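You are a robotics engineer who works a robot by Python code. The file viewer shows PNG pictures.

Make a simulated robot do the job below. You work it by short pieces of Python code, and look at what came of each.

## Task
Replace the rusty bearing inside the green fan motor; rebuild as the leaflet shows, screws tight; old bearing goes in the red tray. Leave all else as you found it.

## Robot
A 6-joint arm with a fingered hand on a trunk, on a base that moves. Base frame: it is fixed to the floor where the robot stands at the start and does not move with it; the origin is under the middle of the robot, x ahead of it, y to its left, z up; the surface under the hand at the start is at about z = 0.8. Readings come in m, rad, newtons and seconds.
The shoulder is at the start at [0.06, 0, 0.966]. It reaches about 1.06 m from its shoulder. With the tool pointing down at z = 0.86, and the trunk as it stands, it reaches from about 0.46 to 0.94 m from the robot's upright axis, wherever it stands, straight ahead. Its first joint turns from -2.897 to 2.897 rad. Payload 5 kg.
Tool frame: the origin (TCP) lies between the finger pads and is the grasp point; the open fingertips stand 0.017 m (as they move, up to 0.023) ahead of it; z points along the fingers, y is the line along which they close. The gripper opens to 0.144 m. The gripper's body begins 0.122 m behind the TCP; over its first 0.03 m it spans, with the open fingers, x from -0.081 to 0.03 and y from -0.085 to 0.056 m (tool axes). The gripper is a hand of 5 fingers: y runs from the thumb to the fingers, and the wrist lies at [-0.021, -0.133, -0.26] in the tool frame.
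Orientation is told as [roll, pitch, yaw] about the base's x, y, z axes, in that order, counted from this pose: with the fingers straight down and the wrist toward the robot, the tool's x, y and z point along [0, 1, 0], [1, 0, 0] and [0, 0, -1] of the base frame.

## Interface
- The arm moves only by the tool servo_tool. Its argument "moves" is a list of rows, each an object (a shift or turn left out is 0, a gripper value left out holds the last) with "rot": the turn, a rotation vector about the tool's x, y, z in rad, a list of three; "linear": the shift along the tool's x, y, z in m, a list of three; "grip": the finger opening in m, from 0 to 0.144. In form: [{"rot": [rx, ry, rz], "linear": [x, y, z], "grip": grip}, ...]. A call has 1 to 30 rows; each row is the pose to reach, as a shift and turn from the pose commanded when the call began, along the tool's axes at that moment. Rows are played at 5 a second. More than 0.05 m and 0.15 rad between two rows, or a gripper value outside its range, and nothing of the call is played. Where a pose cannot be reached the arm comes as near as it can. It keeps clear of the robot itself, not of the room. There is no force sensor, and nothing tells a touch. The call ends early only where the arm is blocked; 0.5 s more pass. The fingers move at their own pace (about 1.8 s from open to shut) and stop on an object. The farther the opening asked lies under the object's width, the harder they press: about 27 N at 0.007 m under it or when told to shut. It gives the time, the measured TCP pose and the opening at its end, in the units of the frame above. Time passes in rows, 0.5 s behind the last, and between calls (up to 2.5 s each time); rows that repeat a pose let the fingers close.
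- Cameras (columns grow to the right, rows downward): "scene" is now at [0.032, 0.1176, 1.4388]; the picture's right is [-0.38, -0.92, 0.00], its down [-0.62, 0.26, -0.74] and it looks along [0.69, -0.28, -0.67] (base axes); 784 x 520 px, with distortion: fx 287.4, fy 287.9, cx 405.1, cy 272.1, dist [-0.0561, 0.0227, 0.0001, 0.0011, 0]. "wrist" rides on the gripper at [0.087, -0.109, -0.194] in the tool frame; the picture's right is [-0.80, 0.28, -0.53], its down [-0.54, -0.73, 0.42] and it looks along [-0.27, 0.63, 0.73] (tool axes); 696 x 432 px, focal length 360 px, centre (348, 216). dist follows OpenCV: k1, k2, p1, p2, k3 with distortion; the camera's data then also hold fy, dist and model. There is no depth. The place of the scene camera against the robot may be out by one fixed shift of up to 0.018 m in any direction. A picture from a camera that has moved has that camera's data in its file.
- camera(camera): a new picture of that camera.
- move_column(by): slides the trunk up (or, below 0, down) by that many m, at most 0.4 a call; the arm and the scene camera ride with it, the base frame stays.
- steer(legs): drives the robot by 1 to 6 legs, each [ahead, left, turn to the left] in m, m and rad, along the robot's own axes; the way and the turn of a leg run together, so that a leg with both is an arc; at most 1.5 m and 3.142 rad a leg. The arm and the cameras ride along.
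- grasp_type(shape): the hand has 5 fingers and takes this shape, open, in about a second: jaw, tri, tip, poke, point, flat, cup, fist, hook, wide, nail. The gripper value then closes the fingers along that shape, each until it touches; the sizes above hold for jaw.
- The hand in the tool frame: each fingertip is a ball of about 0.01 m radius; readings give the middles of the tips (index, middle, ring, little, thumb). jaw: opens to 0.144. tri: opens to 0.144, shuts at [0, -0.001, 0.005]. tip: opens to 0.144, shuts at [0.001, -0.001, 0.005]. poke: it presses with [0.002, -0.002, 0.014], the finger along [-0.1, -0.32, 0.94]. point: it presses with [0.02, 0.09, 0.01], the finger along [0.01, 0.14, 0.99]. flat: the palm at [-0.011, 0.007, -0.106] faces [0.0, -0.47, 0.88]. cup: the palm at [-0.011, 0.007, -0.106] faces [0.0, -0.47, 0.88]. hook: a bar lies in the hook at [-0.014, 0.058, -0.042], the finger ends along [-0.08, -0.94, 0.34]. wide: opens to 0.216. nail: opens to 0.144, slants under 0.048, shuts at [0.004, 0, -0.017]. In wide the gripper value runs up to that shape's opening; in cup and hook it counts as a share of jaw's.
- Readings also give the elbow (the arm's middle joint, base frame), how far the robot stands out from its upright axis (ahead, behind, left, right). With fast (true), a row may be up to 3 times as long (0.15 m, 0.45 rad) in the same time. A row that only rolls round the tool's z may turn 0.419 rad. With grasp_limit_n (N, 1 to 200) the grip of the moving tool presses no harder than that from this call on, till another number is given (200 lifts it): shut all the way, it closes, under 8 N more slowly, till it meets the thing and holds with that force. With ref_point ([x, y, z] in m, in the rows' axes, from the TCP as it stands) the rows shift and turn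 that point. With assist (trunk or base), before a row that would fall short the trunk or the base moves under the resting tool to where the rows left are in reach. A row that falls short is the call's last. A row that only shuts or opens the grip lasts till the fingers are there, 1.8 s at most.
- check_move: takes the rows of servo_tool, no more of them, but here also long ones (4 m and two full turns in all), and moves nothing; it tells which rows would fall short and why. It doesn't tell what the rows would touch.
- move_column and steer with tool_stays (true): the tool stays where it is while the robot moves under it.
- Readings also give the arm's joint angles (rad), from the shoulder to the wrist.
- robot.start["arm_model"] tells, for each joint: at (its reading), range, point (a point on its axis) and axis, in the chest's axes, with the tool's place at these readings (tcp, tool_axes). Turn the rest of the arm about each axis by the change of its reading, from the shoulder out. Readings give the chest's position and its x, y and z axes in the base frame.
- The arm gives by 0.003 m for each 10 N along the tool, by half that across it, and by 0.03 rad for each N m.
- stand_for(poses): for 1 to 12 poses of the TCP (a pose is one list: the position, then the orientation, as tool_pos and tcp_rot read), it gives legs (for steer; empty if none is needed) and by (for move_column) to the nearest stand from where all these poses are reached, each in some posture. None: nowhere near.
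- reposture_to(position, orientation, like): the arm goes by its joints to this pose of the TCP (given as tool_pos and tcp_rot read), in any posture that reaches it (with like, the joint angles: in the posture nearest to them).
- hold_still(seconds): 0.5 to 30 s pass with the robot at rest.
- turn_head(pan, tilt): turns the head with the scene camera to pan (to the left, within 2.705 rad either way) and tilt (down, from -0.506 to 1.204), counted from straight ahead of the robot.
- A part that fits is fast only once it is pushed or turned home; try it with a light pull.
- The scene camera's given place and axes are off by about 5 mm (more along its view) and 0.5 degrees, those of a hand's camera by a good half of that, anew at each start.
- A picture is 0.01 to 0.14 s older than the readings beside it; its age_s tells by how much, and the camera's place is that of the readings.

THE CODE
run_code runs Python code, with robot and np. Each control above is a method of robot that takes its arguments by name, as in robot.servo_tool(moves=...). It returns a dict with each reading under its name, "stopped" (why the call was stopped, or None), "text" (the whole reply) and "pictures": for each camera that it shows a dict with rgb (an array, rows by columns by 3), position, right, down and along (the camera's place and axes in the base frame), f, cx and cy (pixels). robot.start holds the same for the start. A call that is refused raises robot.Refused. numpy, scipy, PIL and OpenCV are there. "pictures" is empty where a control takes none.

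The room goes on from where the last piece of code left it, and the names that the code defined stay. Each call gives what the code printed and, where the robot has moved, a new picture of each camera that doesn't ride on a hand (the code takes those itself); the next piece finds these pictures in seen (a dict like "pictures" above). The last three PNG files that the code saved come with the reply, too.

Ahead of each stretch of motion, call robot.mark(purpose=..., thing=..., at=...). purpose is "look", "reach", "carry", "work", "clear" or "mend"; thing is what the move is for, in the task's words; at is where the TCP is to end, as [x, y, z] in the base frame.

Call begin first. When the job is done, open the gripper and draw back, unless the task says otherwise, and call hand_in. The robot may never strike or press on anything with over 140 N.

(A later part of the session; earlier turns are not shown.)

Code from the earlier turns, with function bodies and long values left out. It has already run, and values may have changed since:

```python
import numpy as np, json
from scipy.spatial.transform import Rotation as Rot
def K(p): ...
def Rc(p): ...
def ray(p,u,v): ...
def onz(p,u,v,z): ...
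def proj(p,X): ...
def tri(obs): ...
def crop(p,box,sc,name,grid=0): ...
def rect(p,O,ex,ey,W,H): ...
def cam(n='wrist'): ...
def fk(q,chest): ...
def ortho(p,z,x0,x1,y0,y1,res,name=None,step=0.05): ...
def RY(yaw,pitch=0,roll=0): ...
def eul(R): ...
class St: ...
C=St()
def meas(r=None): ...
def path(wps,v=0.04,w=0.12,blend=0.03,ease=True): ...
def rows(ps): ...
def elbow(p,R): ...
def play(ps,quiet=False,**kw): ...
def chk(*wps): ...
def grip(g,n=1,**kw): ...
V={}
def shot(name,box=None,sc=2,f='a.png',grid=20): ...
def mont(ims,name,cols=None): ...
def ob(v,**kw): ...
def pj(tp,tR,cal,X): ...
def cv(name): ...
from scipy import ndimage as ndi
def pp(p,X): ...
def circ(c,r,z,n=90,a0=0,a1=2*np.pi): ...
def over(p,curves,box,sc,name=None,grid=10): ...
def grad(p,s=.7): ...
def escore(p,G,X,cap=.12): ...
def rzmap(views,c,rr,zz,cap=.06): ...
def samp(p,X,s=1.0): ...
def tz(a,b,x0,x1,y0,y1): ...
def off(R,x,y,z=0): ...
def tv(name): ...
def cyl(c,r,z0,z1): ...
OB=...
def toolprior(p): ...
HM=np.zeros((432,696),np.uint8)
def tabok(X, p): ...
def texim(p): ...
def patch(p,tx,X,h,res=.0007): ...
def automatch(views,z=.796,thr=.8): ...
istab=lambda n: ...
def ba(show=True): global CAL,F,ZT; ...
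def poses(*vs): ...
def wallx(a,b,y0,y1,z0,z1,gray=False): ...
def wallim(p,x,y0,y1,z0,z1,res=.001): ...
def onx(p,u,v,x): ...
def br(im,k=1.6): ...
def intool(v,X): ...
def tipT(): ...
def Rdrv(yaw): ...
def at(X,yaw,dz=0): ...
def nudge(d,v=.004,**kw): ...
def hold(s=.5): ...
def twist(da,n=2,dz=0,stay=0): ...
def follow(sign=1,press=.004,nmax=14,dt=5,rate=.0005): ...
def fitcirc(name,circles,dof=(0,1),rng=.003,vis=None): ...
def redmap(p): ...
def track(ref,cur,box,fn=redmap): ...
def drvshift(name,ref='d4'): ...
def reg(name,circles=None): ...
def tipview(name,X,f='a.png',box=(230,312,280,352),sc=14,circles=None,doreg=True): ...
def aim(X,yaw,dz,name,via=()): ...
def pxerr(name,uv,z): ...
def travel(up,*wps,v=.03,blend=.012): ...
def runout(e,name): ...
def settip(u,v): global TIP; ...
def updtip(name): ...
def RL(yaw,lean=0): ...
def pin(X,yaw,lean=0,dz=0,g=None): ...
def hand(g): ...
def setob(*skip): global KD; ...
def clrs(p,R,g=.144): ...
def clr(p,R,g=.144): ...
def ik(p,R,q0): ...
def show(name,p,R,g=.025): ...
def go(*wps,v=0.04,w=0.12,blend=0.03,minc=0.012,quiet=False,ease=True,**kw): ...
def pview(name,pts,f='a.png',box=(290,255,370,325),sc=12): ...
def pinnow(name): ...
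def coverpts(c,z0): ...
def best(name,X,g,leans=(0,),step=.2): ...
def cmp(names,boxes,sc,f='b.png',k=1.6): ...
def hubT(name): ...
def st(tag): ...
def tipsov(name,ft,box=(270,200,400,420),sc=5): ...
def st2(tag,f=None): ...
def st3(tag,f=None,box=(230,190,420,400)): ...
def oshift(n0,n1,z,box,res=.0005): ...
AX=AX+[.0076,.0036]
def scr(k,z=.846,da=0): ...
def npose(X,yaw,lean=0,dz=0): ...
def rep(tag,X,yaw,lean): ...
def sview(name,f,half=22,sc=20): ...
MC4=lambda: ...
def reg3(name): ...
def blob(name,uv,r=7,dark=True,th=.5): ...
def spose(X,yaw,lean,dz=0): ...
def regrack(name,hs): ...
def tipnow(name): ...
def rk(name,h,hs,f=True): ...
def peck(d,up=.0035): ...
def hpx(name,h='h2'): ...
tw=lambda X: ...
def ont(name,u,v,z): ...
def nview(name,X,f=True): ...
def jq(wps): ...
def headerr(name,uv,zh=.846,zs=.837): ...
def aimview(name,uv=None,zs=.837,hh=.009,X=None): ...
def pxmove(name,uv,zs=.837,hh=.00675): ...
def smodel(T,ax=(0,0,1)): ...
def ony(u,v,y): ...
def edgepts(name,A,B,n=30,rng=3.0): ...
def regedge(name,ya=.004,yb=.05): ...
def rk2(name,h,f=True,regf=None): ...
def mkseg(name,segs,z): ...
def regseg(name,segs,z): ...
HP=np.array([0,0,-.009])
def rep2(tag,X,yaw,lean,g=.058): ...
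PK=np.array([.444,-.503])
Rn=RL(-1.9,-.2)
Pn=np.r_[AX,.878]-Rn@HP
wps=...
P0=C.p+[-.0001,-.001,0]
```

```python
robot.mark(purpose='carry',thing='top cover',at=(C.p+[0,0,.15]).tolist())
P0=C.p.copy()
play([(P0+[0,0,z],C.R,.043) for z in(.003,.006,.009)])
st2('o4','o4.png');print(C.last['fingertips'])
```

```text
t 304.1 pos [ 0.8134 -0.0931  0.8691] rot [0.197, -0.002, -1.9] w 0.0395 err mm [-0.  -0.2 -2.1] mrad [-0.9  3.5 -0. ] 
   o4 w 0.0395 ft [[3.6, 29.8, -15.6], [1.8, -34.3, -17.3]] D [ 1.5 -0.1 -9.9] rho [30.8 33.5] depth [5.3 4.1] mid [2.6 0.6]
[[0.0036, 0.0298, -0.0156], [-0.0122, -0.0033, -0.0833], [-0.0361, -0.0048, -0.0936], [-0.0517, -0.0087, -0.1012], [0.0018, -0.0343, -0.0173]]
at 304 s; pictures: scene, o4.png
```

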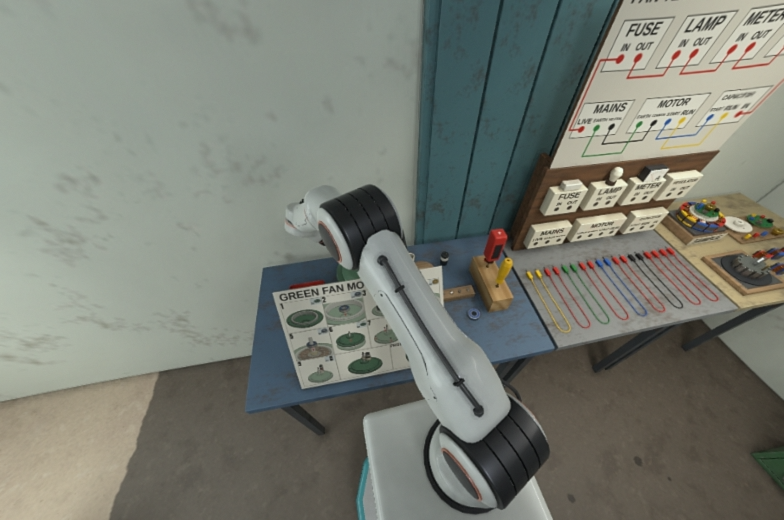

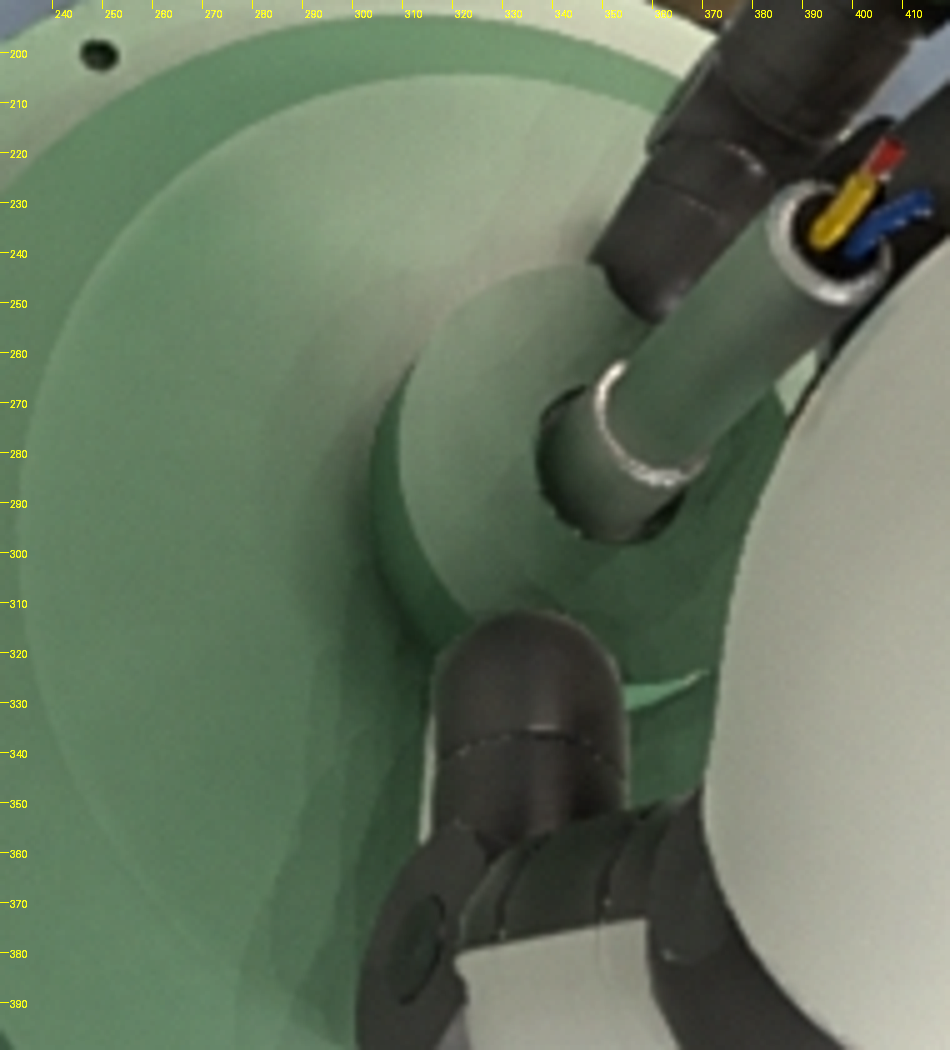

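```python
r=grip(.031)
def covT(name):
    """6-dof-ish fit of the held cover in the tool frame: returns hub-top centre, axis"""
    from scipy.optimize import minimize
    p=tv(name);G=grad(p,.8);prof=[(.1076,-.0434),(.0862,-.0318),(.068,-.0202),(.0272,0)];t=np.linspace(0,2*np.pi,200,endpoint=False)[:,None]
    g=p['rgb'].astype(float);green=ndi.maximum_filter((g[...,1]>g[...,0]*1.12)&(g[...,1]>g[...,2]*1.08),5)
    def pts(x):
        R=Rot.from_rotvec([x[3]*.01,x[4]*.01,0]).as_matrix();return [COV0+x[:3]*.001+(np.c_[r*np.cos(t),r*np.sin(t),np.full_like(t,-z)])@(COVR@R).T for r,z in prof],COVR@R
    def sc(x):
        s=0
        for X in pts(x)[0]:
            uv=pp(p,X);u=np.clip(uv.round().astype(int),0,[695,431]);m=(uv[:,0]>3)&(uv[:,0]<692)&(uv[:,1]>3)&(uv[:,1]<428)&green[u[:,1],u[:,0]]&(HM[u[:,1],u[:,0]]==0)
            tt=np.gradient(uv,axis=0);n=np.stack([tt[:,1],-tt[:,0]],1);n/=np.linalg.norm(n,axis=1,keepdims=True);e=0
            for k in range(3): e=e+(ndi.map_coordinates(G[0][k],[uv[:,1],uv[:,0]],order=1)*n[:,0]+ndi.map_coordinates(G[1][k],[uv[:,1],uv[:,0]],order=1)*n[:,1])**2
            s+=np.tanh(np.sqrt(e/3)/.05)[m].sum()
        return -s
    best=None;rs=np.random.default_rng(0)
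    for k in range(8):
        x0=rs.normal(size=5)*[1.5,1.5,2,3,3]*(k>0)
        o=minimize(sc,x0,method='Nelder-Mead',options=dict(initial_simplex=x0+np.vstack([np.zeros(5),np.eye(5)]),xatol=.05,fatol=.05))
        if best is None or o.fun<best.fun: best=o
    X,R=pts(best.x);c=COV0+best.x[:3]*.001;mp,mR=V[name]['mp'],V[name]['mR']
    print(name,'hub in tool',(c*1000).round(1),'axis world',(mR@-R[:,2]).round(3),'hub world',(mp+mR@c).round(4),'score %.0f'%-best.fun)
    return c,R,X
COV0=np.array([.001,-.001,-.0145]);COVR=Rn.T@np.diag([1,-1,-1.]);COVR=Rot.from_rotvec([0,-.2,0]).as_matrix()
print(Rn@COVR[:,2])
shot('o5',f=None)
for n in('o3','o4','o5'): c,R,X=covT(n)
br(over(tv('o5'),[x[::3] for x in X],(140,170,440,432),4,None,20),1.3).save('o5.png');print(r['fingertips'])
```

```text
t 304.8 pos [ 0.8135 -0.0929  0.8693] rot [0.199, -0.001, -1.901] w 0.0396 err mm [ 0.1  0.  -1.9] mrad [-0.6  1.3 -1. ] 
[ 0. -0. -1.]
o3 hub in tool [  1.6  -0.5 -15.6] axis world [ 0.016 -0.002  1.   ] hub world [ 0.8113 -0.0928  0.8818] score 195
o4 hub in tool [  1.8  -0.7 -16.6] axis world [0.032 0.039 0.999] hub world [ 0.8122 -0.0919  0.8857] score 187
o5 hub in tool [  0.8  -0.  -15. ] axis world [0.013 0.048 0.999] hub world [ 0.8115 -0.0922  0.8842] score 190
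[[0.0015, 0.0296, -0.0157], [-0.0116, -0.0034, -0.0815], [-0.0356, -0.0065, -0.0921], [-0.0518, -0.0087, -0.0994], [0.0018, -0.0343, -0.0173]]
at 305 s; pictures: scene, o5.png
```

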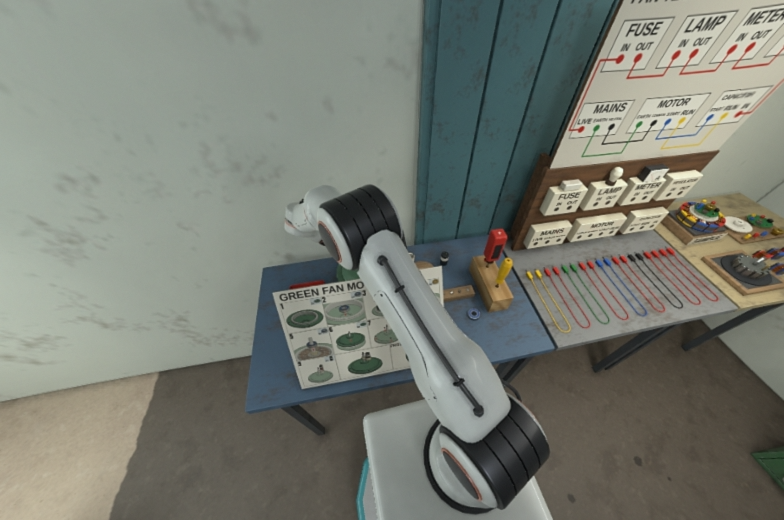

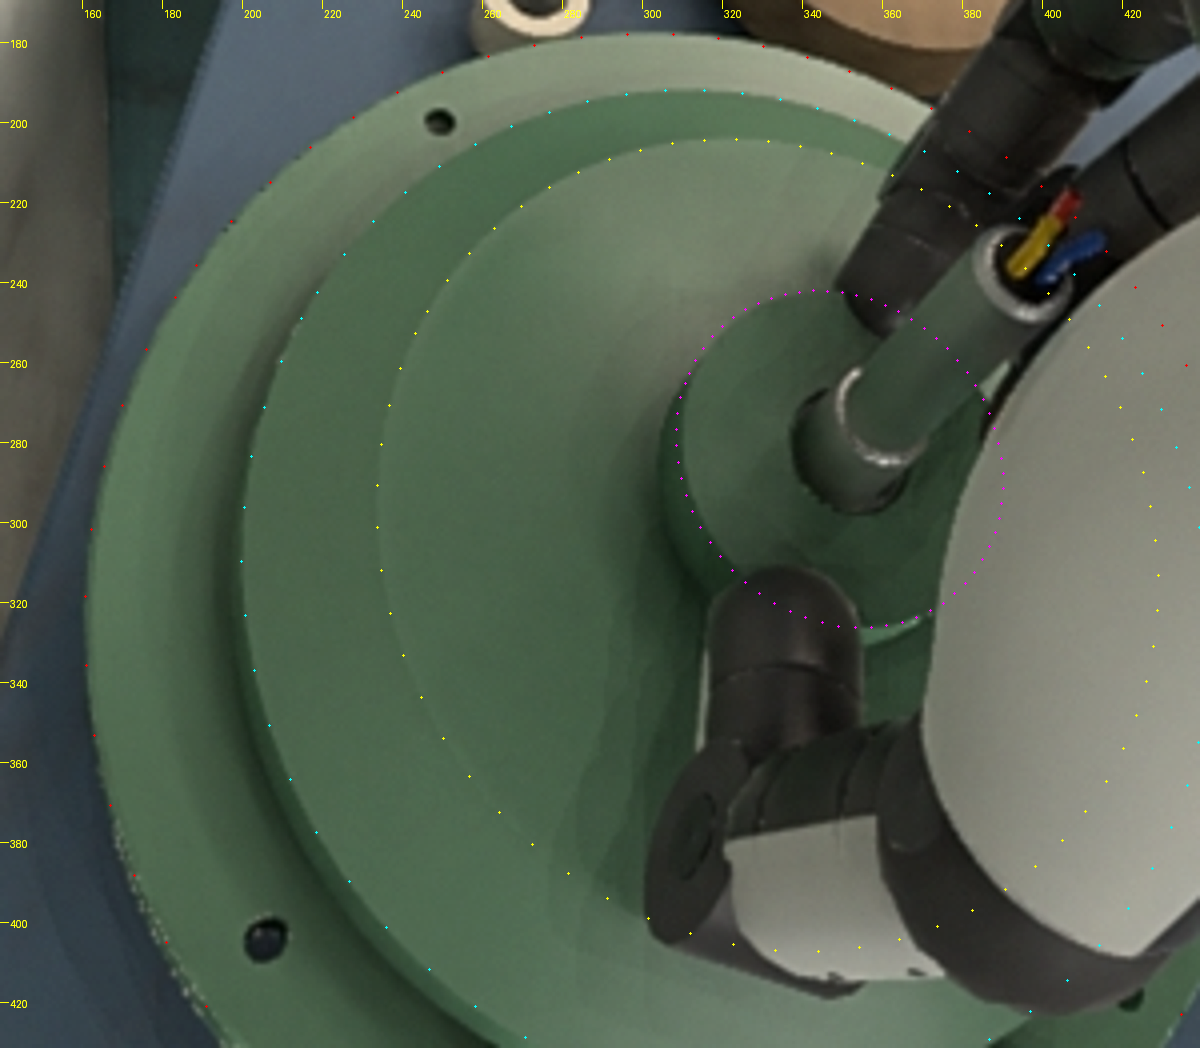

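```python
P0=C.p.copy()
play([(P0+[0,0,z],C.R,.031) for z in(.003,.007,.011,.015,.018)])
shot('o6',f=None);c,R,X=covT('o6');print(C.last['fingertips'])
br(over(tv('o6'),[x[::3] for x in X],(140,170,440,432),4,None,20),1.3).save('o6.png')
```

```text
t 306.4 pos [ 0.8136 -0.0923  0.8887] rot [0.199, -0.002, -1.901] w 0.0382 err mm [ 0.2  0.6 -0.5] mrad [-1.6  1.6 -1. ] 
o6 hub in tool [  1.5  -1.2 -16.7] axis world [0.038 0.08  0.996] hub world [ 0.8123 -0.0905  0.9054] score 185
[[0.0023, 0.0293, -0.0154], [-0.0122, -0.0029, -0.0824], [-0.0359, -0.006, -0.0933], [-0.0521, -0.0078, -0.0998], [0.0011, -0.0342, -0.0158]]
at 306 s; pictures: scene, o6.png
```

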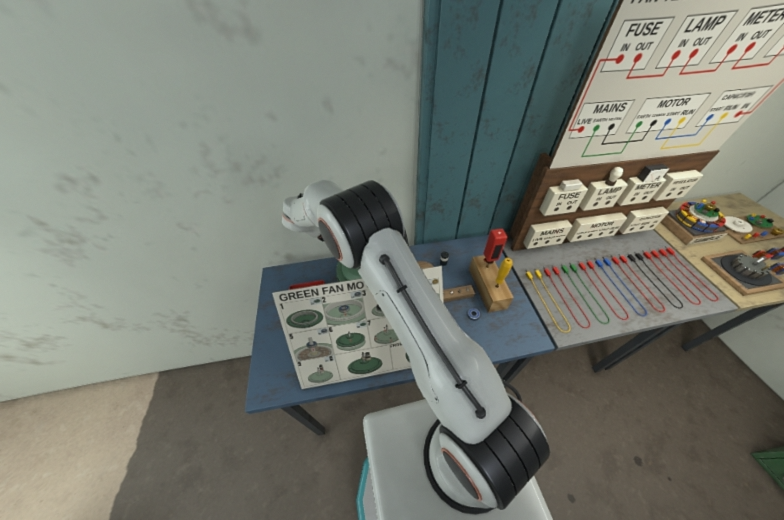

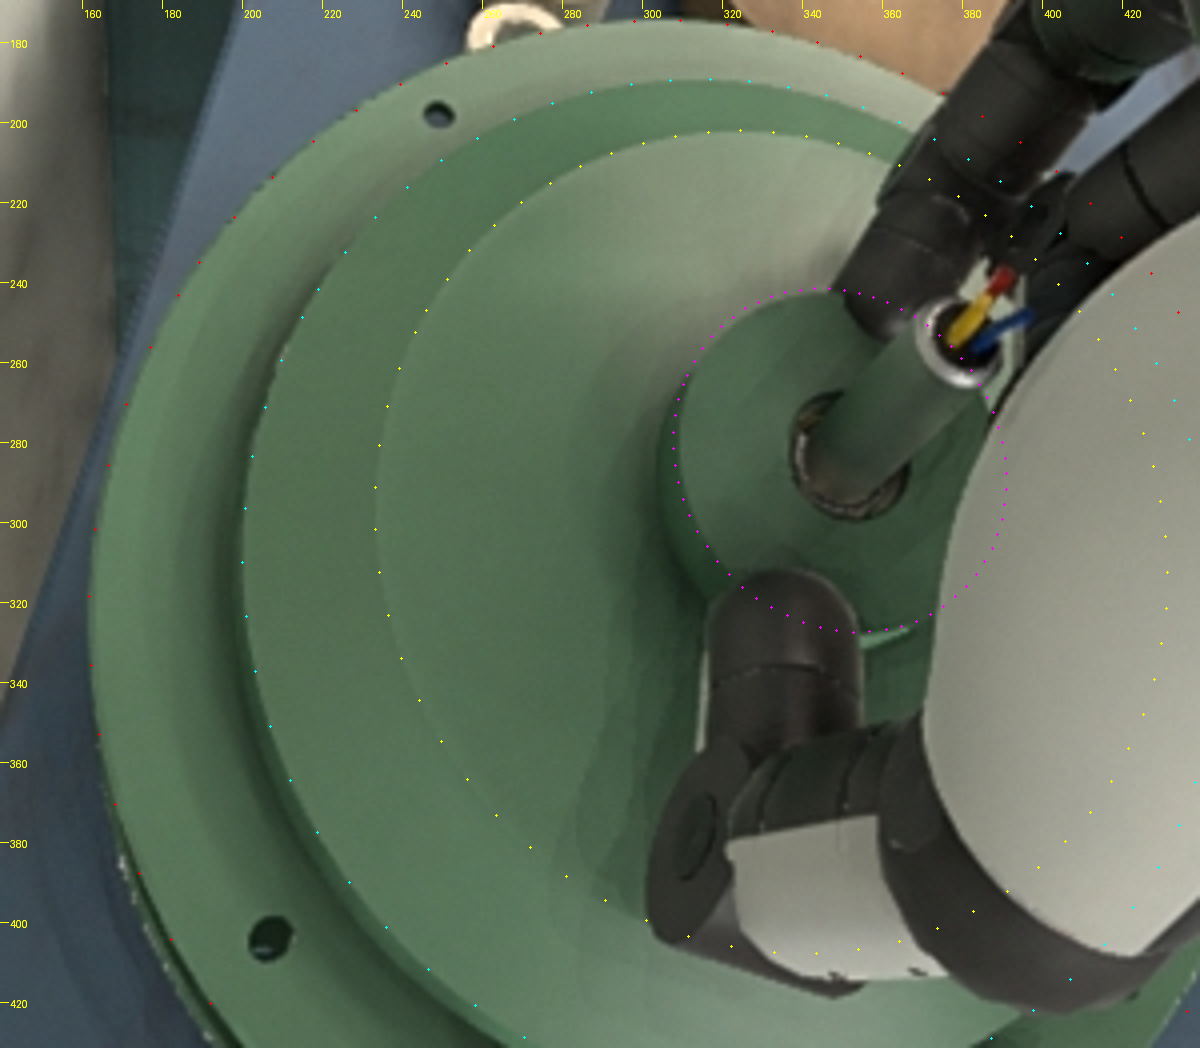

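```python
P0=C.p.copy()
play([(P0+[0,-.0005,z],C.R,.031) for z in(.005,.013,.023,.034,.045,.054,.06)])
shot('o7',f=None);c,R,X=covT('o7');print(C.last['fingertips'])
br(over(tv('o7'),[x[::3] for x in X],(100,150,440,432),4,None,20),1.3).save('o7.png')
```

```text
t 308.2 pos [ 0.8128 -0.0941  0.9504] rot [0.199, -0.002, -1.901] w 0.0382 err mm [-0.6 -0.7  1.2] mrad [-1.6  1.6 -1. ] 
o7 hub in tool [  1.6  -0.8 -16.6] axis world [0.035 0.072 0.997] hub world [ 0.8115 -0.0927  0.967 ] score 179
[[0.0023, 0.0293, -0.0154], [-0.0122, -0.0029, -0.0824], [-0.0359, -0.006, -0.0933], [-0.0521, -0.0078, -0.0998], [0.0011, -0.0342, -0.0158]]
at 308 s; pictures: scene, o7.png
```

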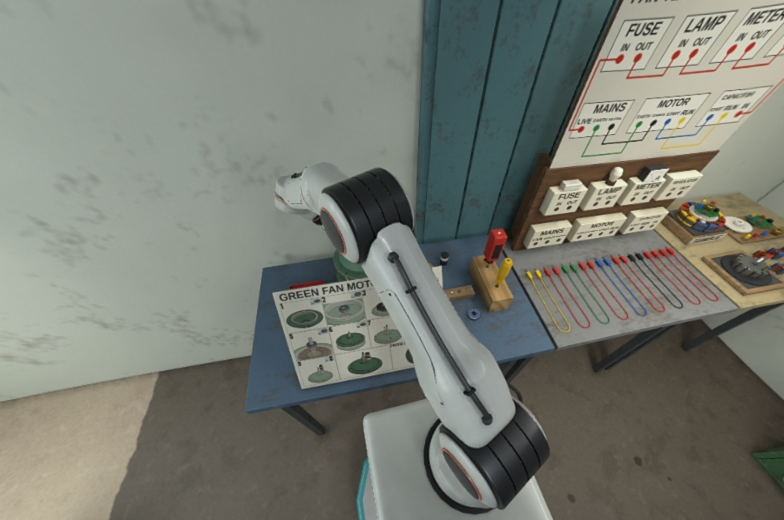

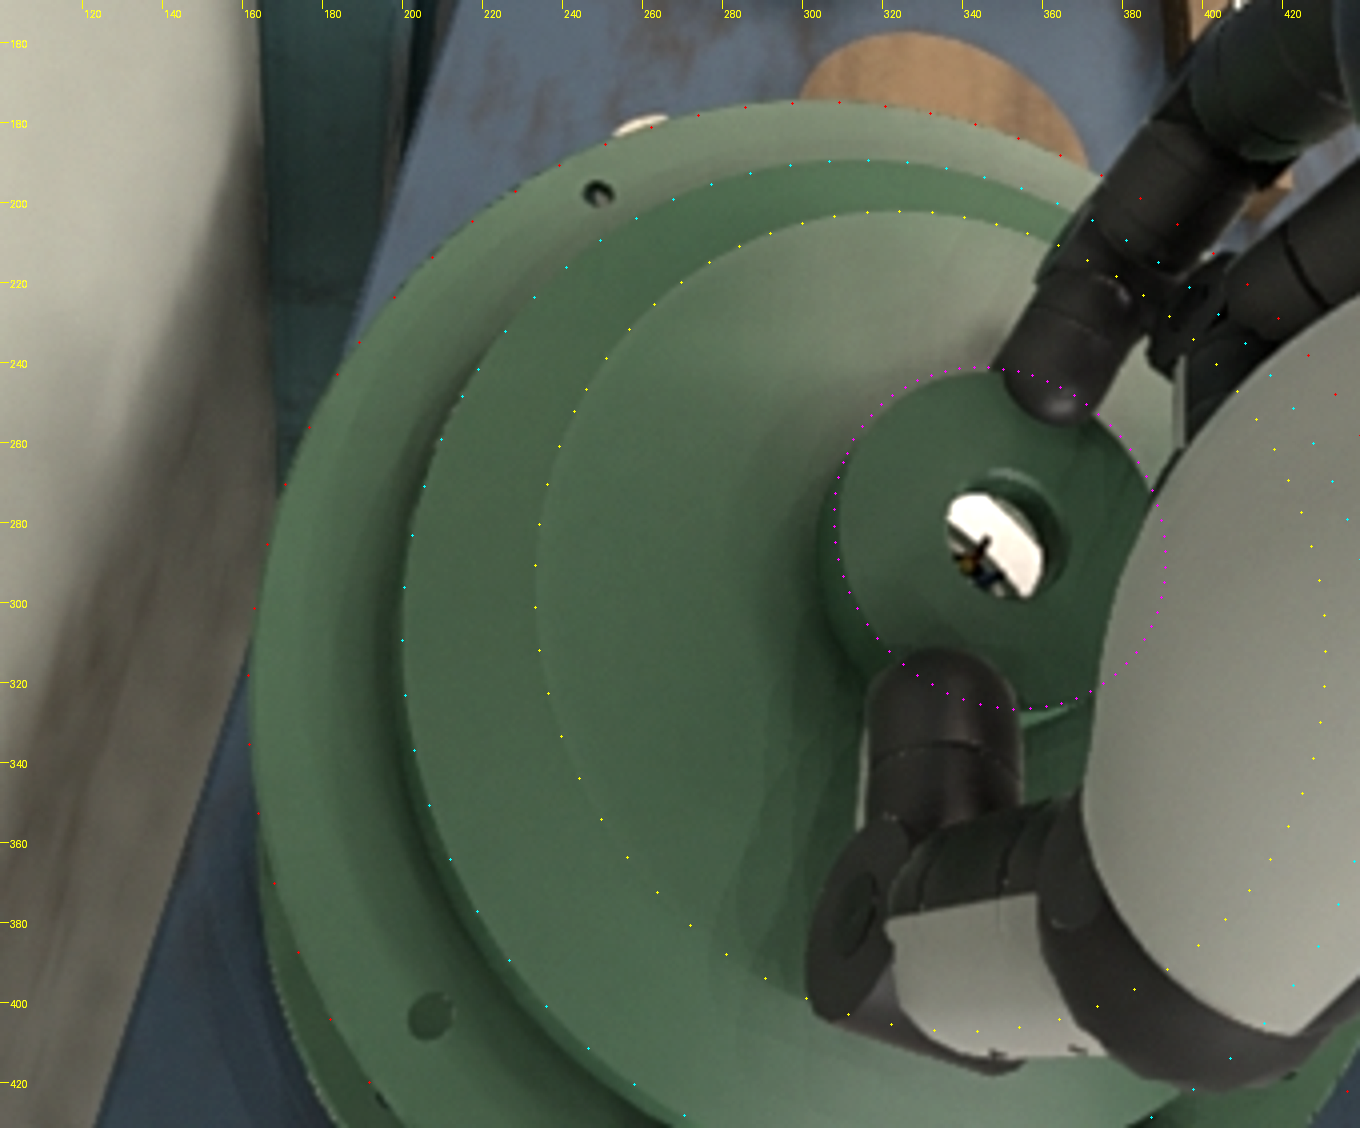

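```python
HUB=c.copy();HUBR=R.copy()
def cpose(X,yaw):
    R0=RL(yaw,-.2);a=R0@-HUBR[:,2];rv=np.cross(a,[0,0,1]);R1=Rot.from_rotvec(rv/np.linalg.norm(rv)*np.arcsin(np.linalg.norm(rv))).as_matrix()@R0
    return np.array(X,float)-R1@HUB,R1
def covclr(wps,**kw):
    t=np.linspace(0,2*np.pi,48)[:,None];Q=np.vstack([HUB+np.c_[r*np.cos(t),r*np.sin(t),np.full_like(t,z)]@HUBR.T for r,z in((.1076,.049),(.07,.049),(.03,.049),(.1076,.043))])
    ps=path(wps,.02,.06,.04,True);print({k:round(min(t_.query(p+Q@R_.T)[0].min() for p,R_,g in ps),3) for k,t_ in KD.items()})
setob('coverP')
g=.031
wps=[(C.p+[0,0,.07],C.R,g)]+[(*cpose(X_,y_),g) for X_,y_ in(((.80,-.13,1.09),-1.95),((.75,-.30,1.11),-2.2),((.64,-.41,1.11),-2.5),((.46,-.49,1.10),-2.7),((*PK,1.0),-2.7),((*PK,.875),-2.7))]
covclr(wps);jq(wps);chk(*wps)
```

```text
{'leaf': 0.034, 'red': 0.033, 'yel': 0.043, 'block': 0.01, 'wall': 0.057, 'shaft': 0.019, 'cap': 0.185, 'rack': 0.092}
n 24 max step [0.07 0.1  0.   0.09 0.04 0.11 0.12] min q6 0.95 end [ 0.52  0.43  0.    2.3  -1.08  0.95  2.71]
clear 0.012 every row is in reach
fingertips at the last pose, as now bent (base frame): [[0.418, -0.517, 0.874], [0.43, -0.48, 0.938], [0.421, -0.456, 0.943], [0.416, -0.439, 0.947], [0.473, -0.489, 0.878]]
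at 308 s; pictures: scene
```

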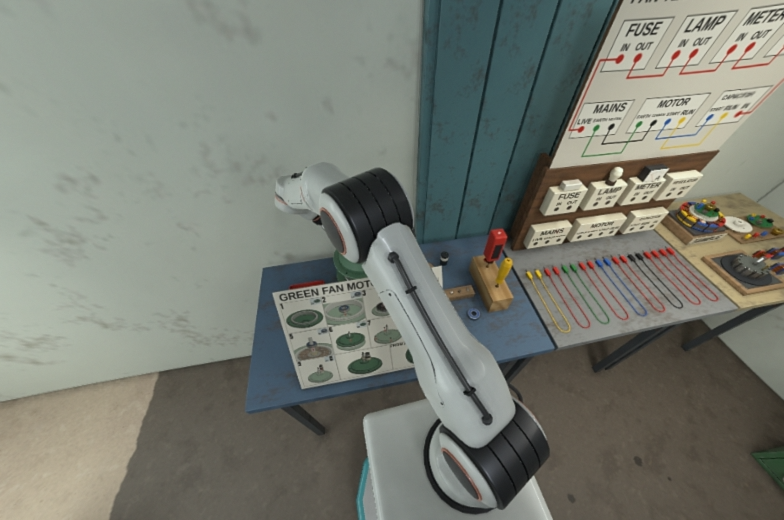

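```python
wps[-1]=(*cpose((*PK,.925),-2.7),g)
robot.mark(purpose='carry',thing='top cover',at=cpose((*PK,.849),-2.7)[0].tolist())
go(*wps,v=.025,w=.06,blend=.04,minc=.008)
shot('o8',f=None);COV0,COVR=HUB.copy(),HUBR.copy();c,R,X=covT('o8');print(C.last['fingertips'])
br(over(tv('o8'),[x[::3] for x in X],(0,0,696,432),2,None,50),1.2).save('o8.png')
S=robot.camera(camera='scene')['pictures']['scene'];br(crop(S,(325,230,405,290),12,None,10),1.3).save('o8s.png')
```

```text
t 315.1 pos [ 0.4503 -0.4993  1.0216] rot [0.211, 0.078, -2.698] w 0.0382 err mm [-0.7  0.5  2. ] mrad [-2.2 -1.3  1.5] 
t 316.6 pos [ 0.445  -0.5049  0.9099] rot [0.211, 0.076, -2.7] w 0.0378 err mm [-0.2 -0.4  1.5] mrad [-3.   0.5 -0.5] 
o8 hub in tool [  1.1   0.7 -13.4] axis world [0.015 0.009 1.   ] hub world [ 0.4427 -0.5041  0.9231] score 191
[[0.0021, 0.0297, -0.0161], [-0.0122, -0.0029, -0.0824], [-0.0359, -0.006, -0.0933], [-0.0521, -0.0078, -0.0998], [0.0016, -0.0334, -0.0177]]
at 317 s; pictures: scene, o8.png, o8s.png
```

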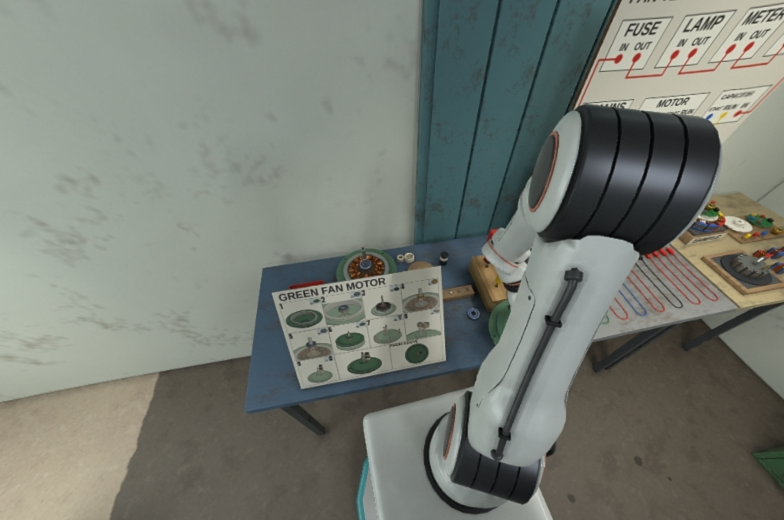

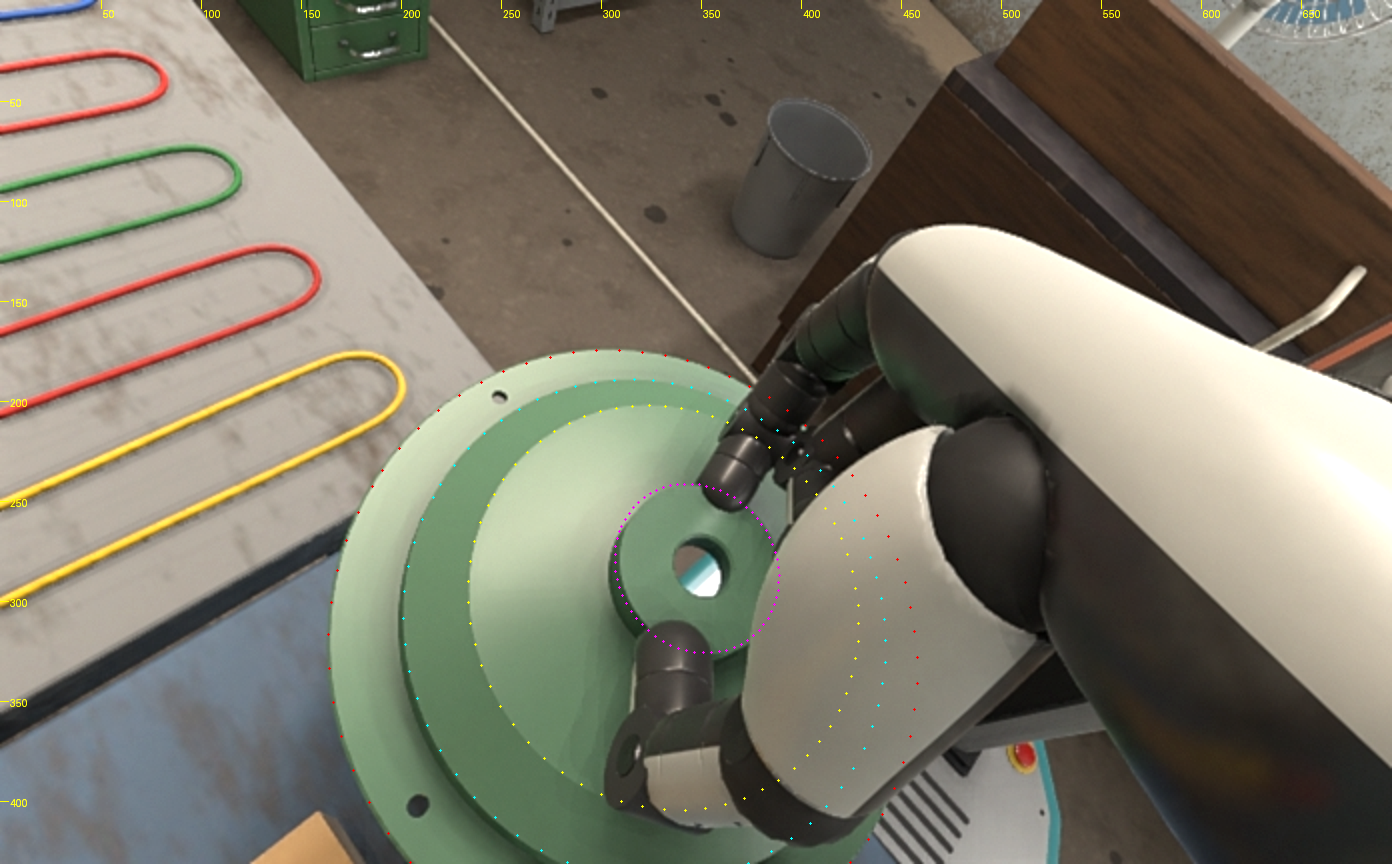

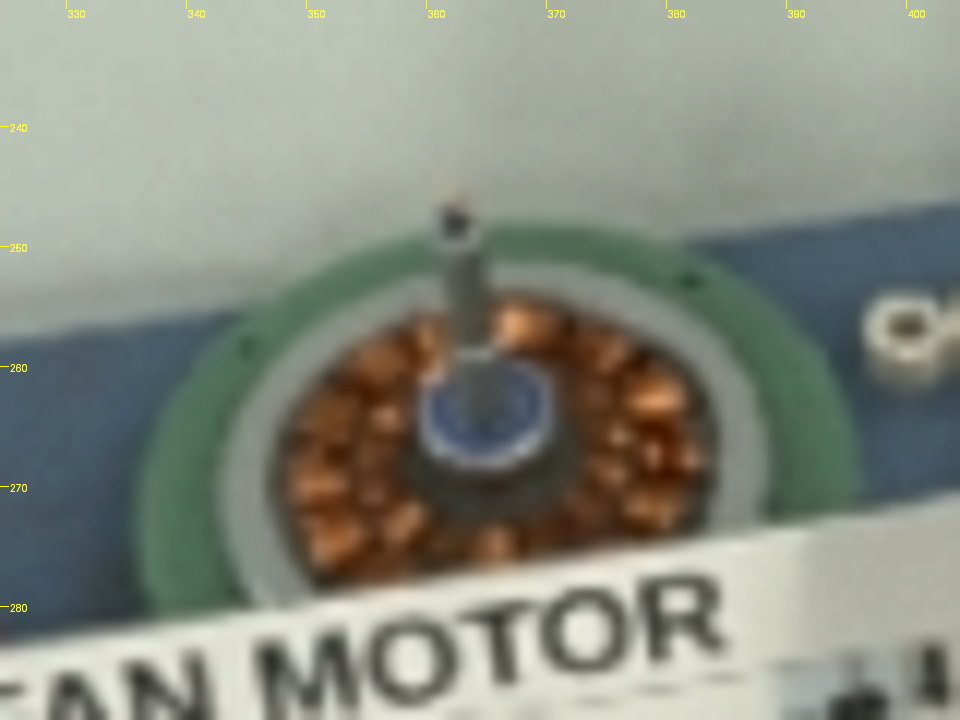

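```python
p=cv('o8');B=onz(p,160.5,406,.869);hubw=V['o8']['mp']+V['o8']['mR']@c;print(B,hubw,np.linalg.norm(B[:2]-hubw[:2]))
P0=C.p+[.001,.001,0]
play([(P0+[0,0,z],C.R,g) for z in(-.005,-.015,-.028,-.042,-.054,-.063,-.069)])
shot('o9',f=None);c,R,X=covT('o9')
br(over(tv('o9'),[x[::3] for x in X],(0,0,696,432),2,None,50),1.2).save('o9.png')
```

```text
[ 0.5589 -0.5252  0.869 ] [ 0.4427 -0.5041  0.9231] 0.11805939876996054
t 318.3 pos [ 0.447  -0.5062  0.8405] rot [0.211, 0.075, -2.702] w 0.0378 err mm [ 0.8 -2.7  1.1] mrad [-3.4  1.4 -2.5] 
o9 hub in tool [  1.2   0.5 -14. ] axis world [0.009 0.013 1.   ] hub world [ 0.4449 -0.5052  0.8544] score 222
at 318 s; pictures: scene, o9.png
```

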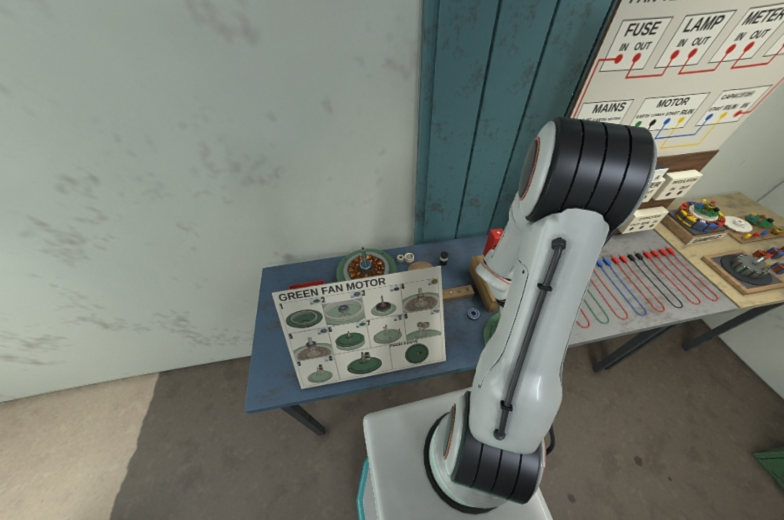

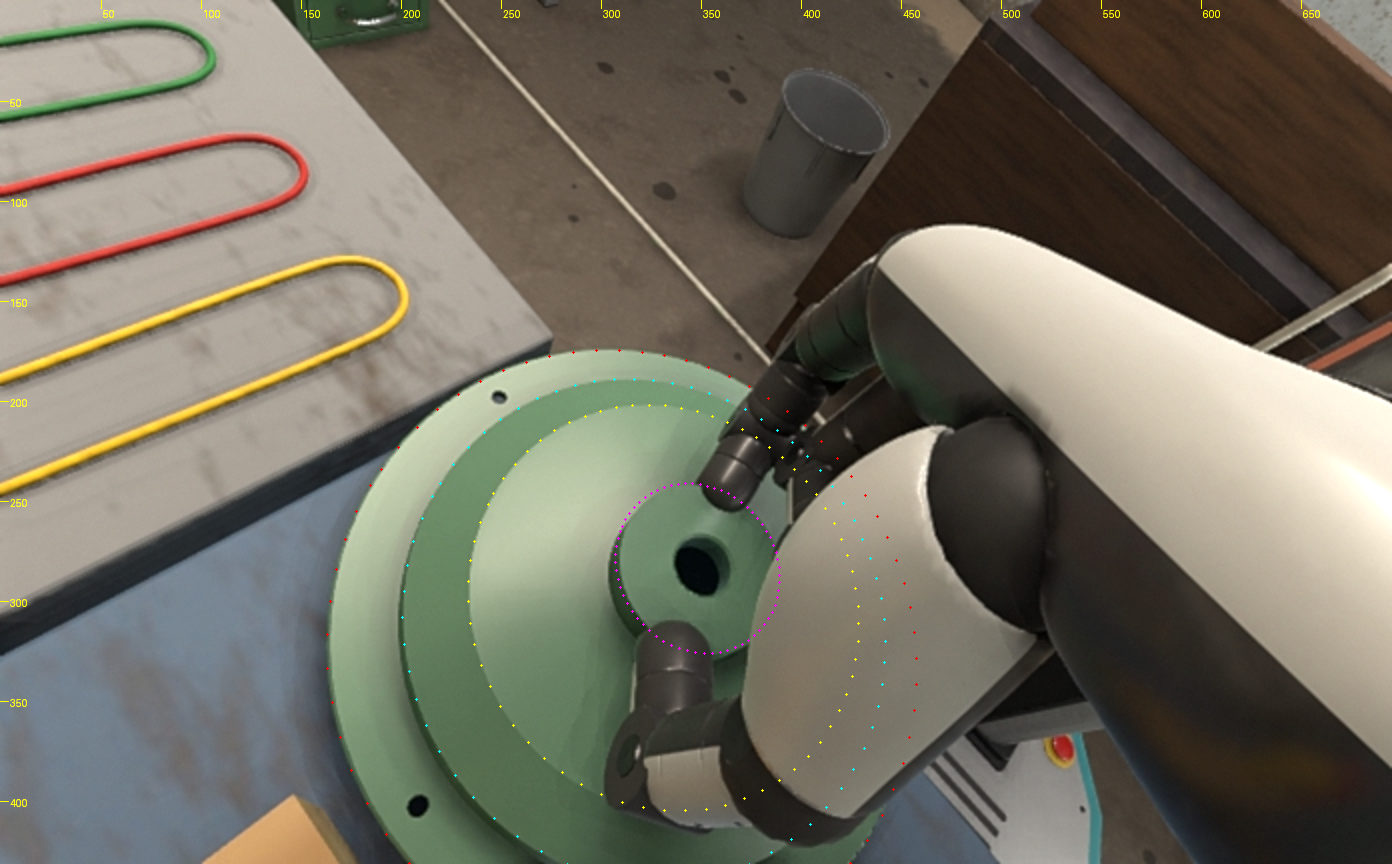

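```python
P0=C.p+[0,.001,0]
play([(P0+[0,0,z],C.R,g) for z in(-.003,-.0055,-.0075)])
shot('o10',f=None);c,R,X=covT('o10');print(C.last['fingertips'])
```

```text
t 319.1 pos [ 0.4462 -0.5035  0.8337] rot [0.21, 0.076, -2.7] w 0.0378 err mm [-0.  -1.   1.8] mrad [-2.1  0.9 -0.4] 
o10 hub in tool [  1.3   0.6 -13.7] axis world [0.015 0.001 1.   ] hub world [ 0.444  -0.5028  0.8473] score 218
[[0.0027, 0.0305, -0.0148], [-0.0122, -0.0029, -0.0824], [-0.0359, -0.006, -0.0933], [-0.0521, -0.0078, -0.0998], [0.0016, -0.0334, -0.0177]]
at 319 s; pictures: scene
```

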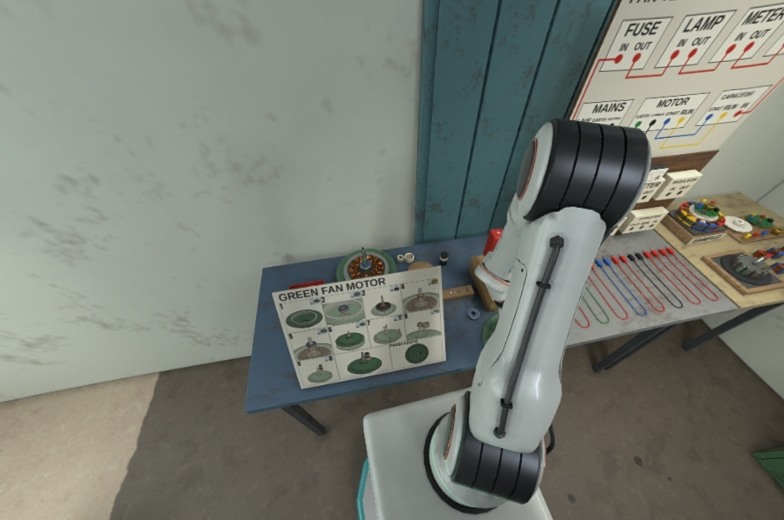

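```python
P0=C.p+[0,0,-.002]
play([(P0,C.R,g)])
PkP,RkP=C.p.copy(),C.R.copy()
robot.mark(purpose='clear',thing='top cover',at=(P0+[0,0,.05]).tolist())
play([(P0+[0,0,.001],C.R,.048)])
play([(P0+[0,0,z],C.R,gg) for z,gg in((.003,.053),(.007,.058),(.012,.06),(.022,.06),(.04,.06))])
shot('o11',f=None)
def regcov(name,ctr,z0,dof=(0,1,2)):
    cs=[(ctr,r_,z0+z_) for r_,z_ in((.1076,-.0434),(.0862,-.0318),(.068,-.0202),(.0272,0))]
    return fitcirc(name,cs,dof=dof),cs
D,cs=regcov('o11',np.array([.444,-.503]),.8473);print(D)
br(over(cv('o11'),[circ(c_-D[:2],r_,z_-D[2],80) for c_,r_,z_ in cs],(0,0,696,432),2,None,50),1.2).save('o11.png')
```

```text
t 319.6 pos [ 0.4465 -0.5032  0.8325] rot [0.208, 0.077, -2.702] w 0.0377 err mm [ 0.3 -0.7  2.6] mrad [ 0.1  0.9 -2.3] 
t 320.3 pos [ 0.4467 -0.5027  0.8328] rot [0.209, 0.081, -2.701] w 0.04 err mm [ 0.5 -0.2  1.9] mrad [ 0.9 -3.2 -1.4] 
t 321.8 pos [ 0.4466 -0.5028  0.8728] rot [0.21, 0.077, -2.699] w 0.06 err mm [ 0.4 -0.3  2.9] mrad [-1.7  0.   0.6] 
[ 0.0003 -0.0017  0.0027]
at 322 s; pictures: scene, o11.png
```

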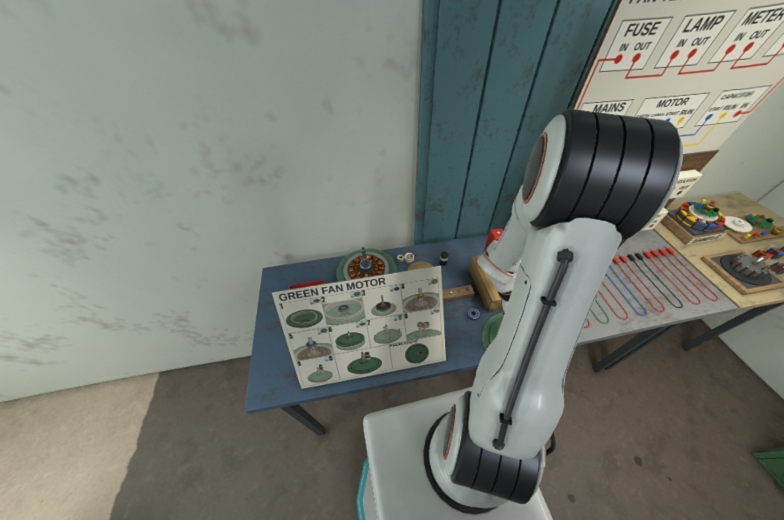

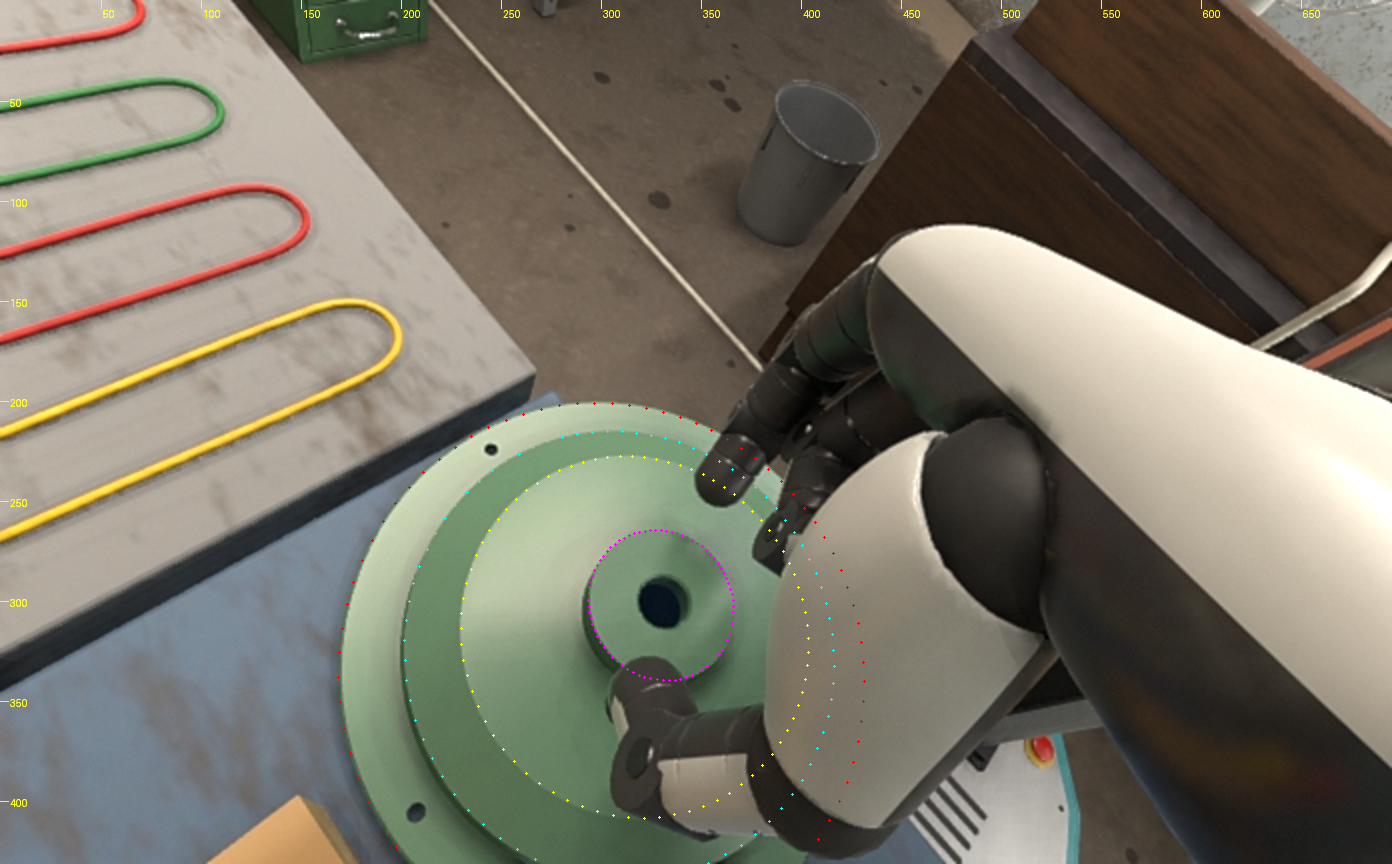

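```python
PK=np.array([.444,-.503])-D[:2];print(PK)
OB['coverP']=np.vstack([circ(PK,r_,z_,60) for r_,z_ in((.1076,.805),(.086,.816),(.068,.827),(.045,.832),(.027,.847))]);setob('shaft')
r=robot.grasp_type(shape='tip');C.last=r;C.g=.144
Rs=RY(-1.9);Ps=np.r_[AX,.922]
wps=((C.p+[0,0,.12],C.R,.08),(np.array([.50,-.46,1.10]),RL(-2.65,-.1),.05),(np.array([.70,-.33,1.10]),RY(-2.3),.04),(Ps+[0,-.01,.13],Rs,.036),(Ps+[0,0,.065],Rs,.036))
jq(wps);robot.mark(purpose='reach',thing='stator',at=Ps.tolist())
go(*wps,v=.04,w=.1,blend=.04,minc=.0)
shot('q0',f=None);br(crop(V['q0'],(100,120,480,432),4,None,20),1.3).save('q0.png');print(C.last['fingertips'])
```

```text
[ 0.4437 -0.5013]
n 22 max step [0.06 0.1  0.   0.1  0.04 0.15 0.12] min q6 1.02 end [-0.35  0.89  0.    1.06 -1.14  1.99  1.68]
t 328.3 pos [ 0.8122 -0.0923  0.9874] rot [0.0, -0.002, -1.901] w 0.0346 err mm [ 0.4 -0.9  0.4] mrad [-1.9  0.6 -1. ] 
[[-0.0001, 0.0285, 0.0056], [-0.0126, -0.0056, -0.0666], [-0.0349, -0.0106, -0.0785], [-0.0509, -0.0117, -0.088], [-0.0004, -0.029, 0.0053]]
at 328 s; pictures: scene, q0.png
```

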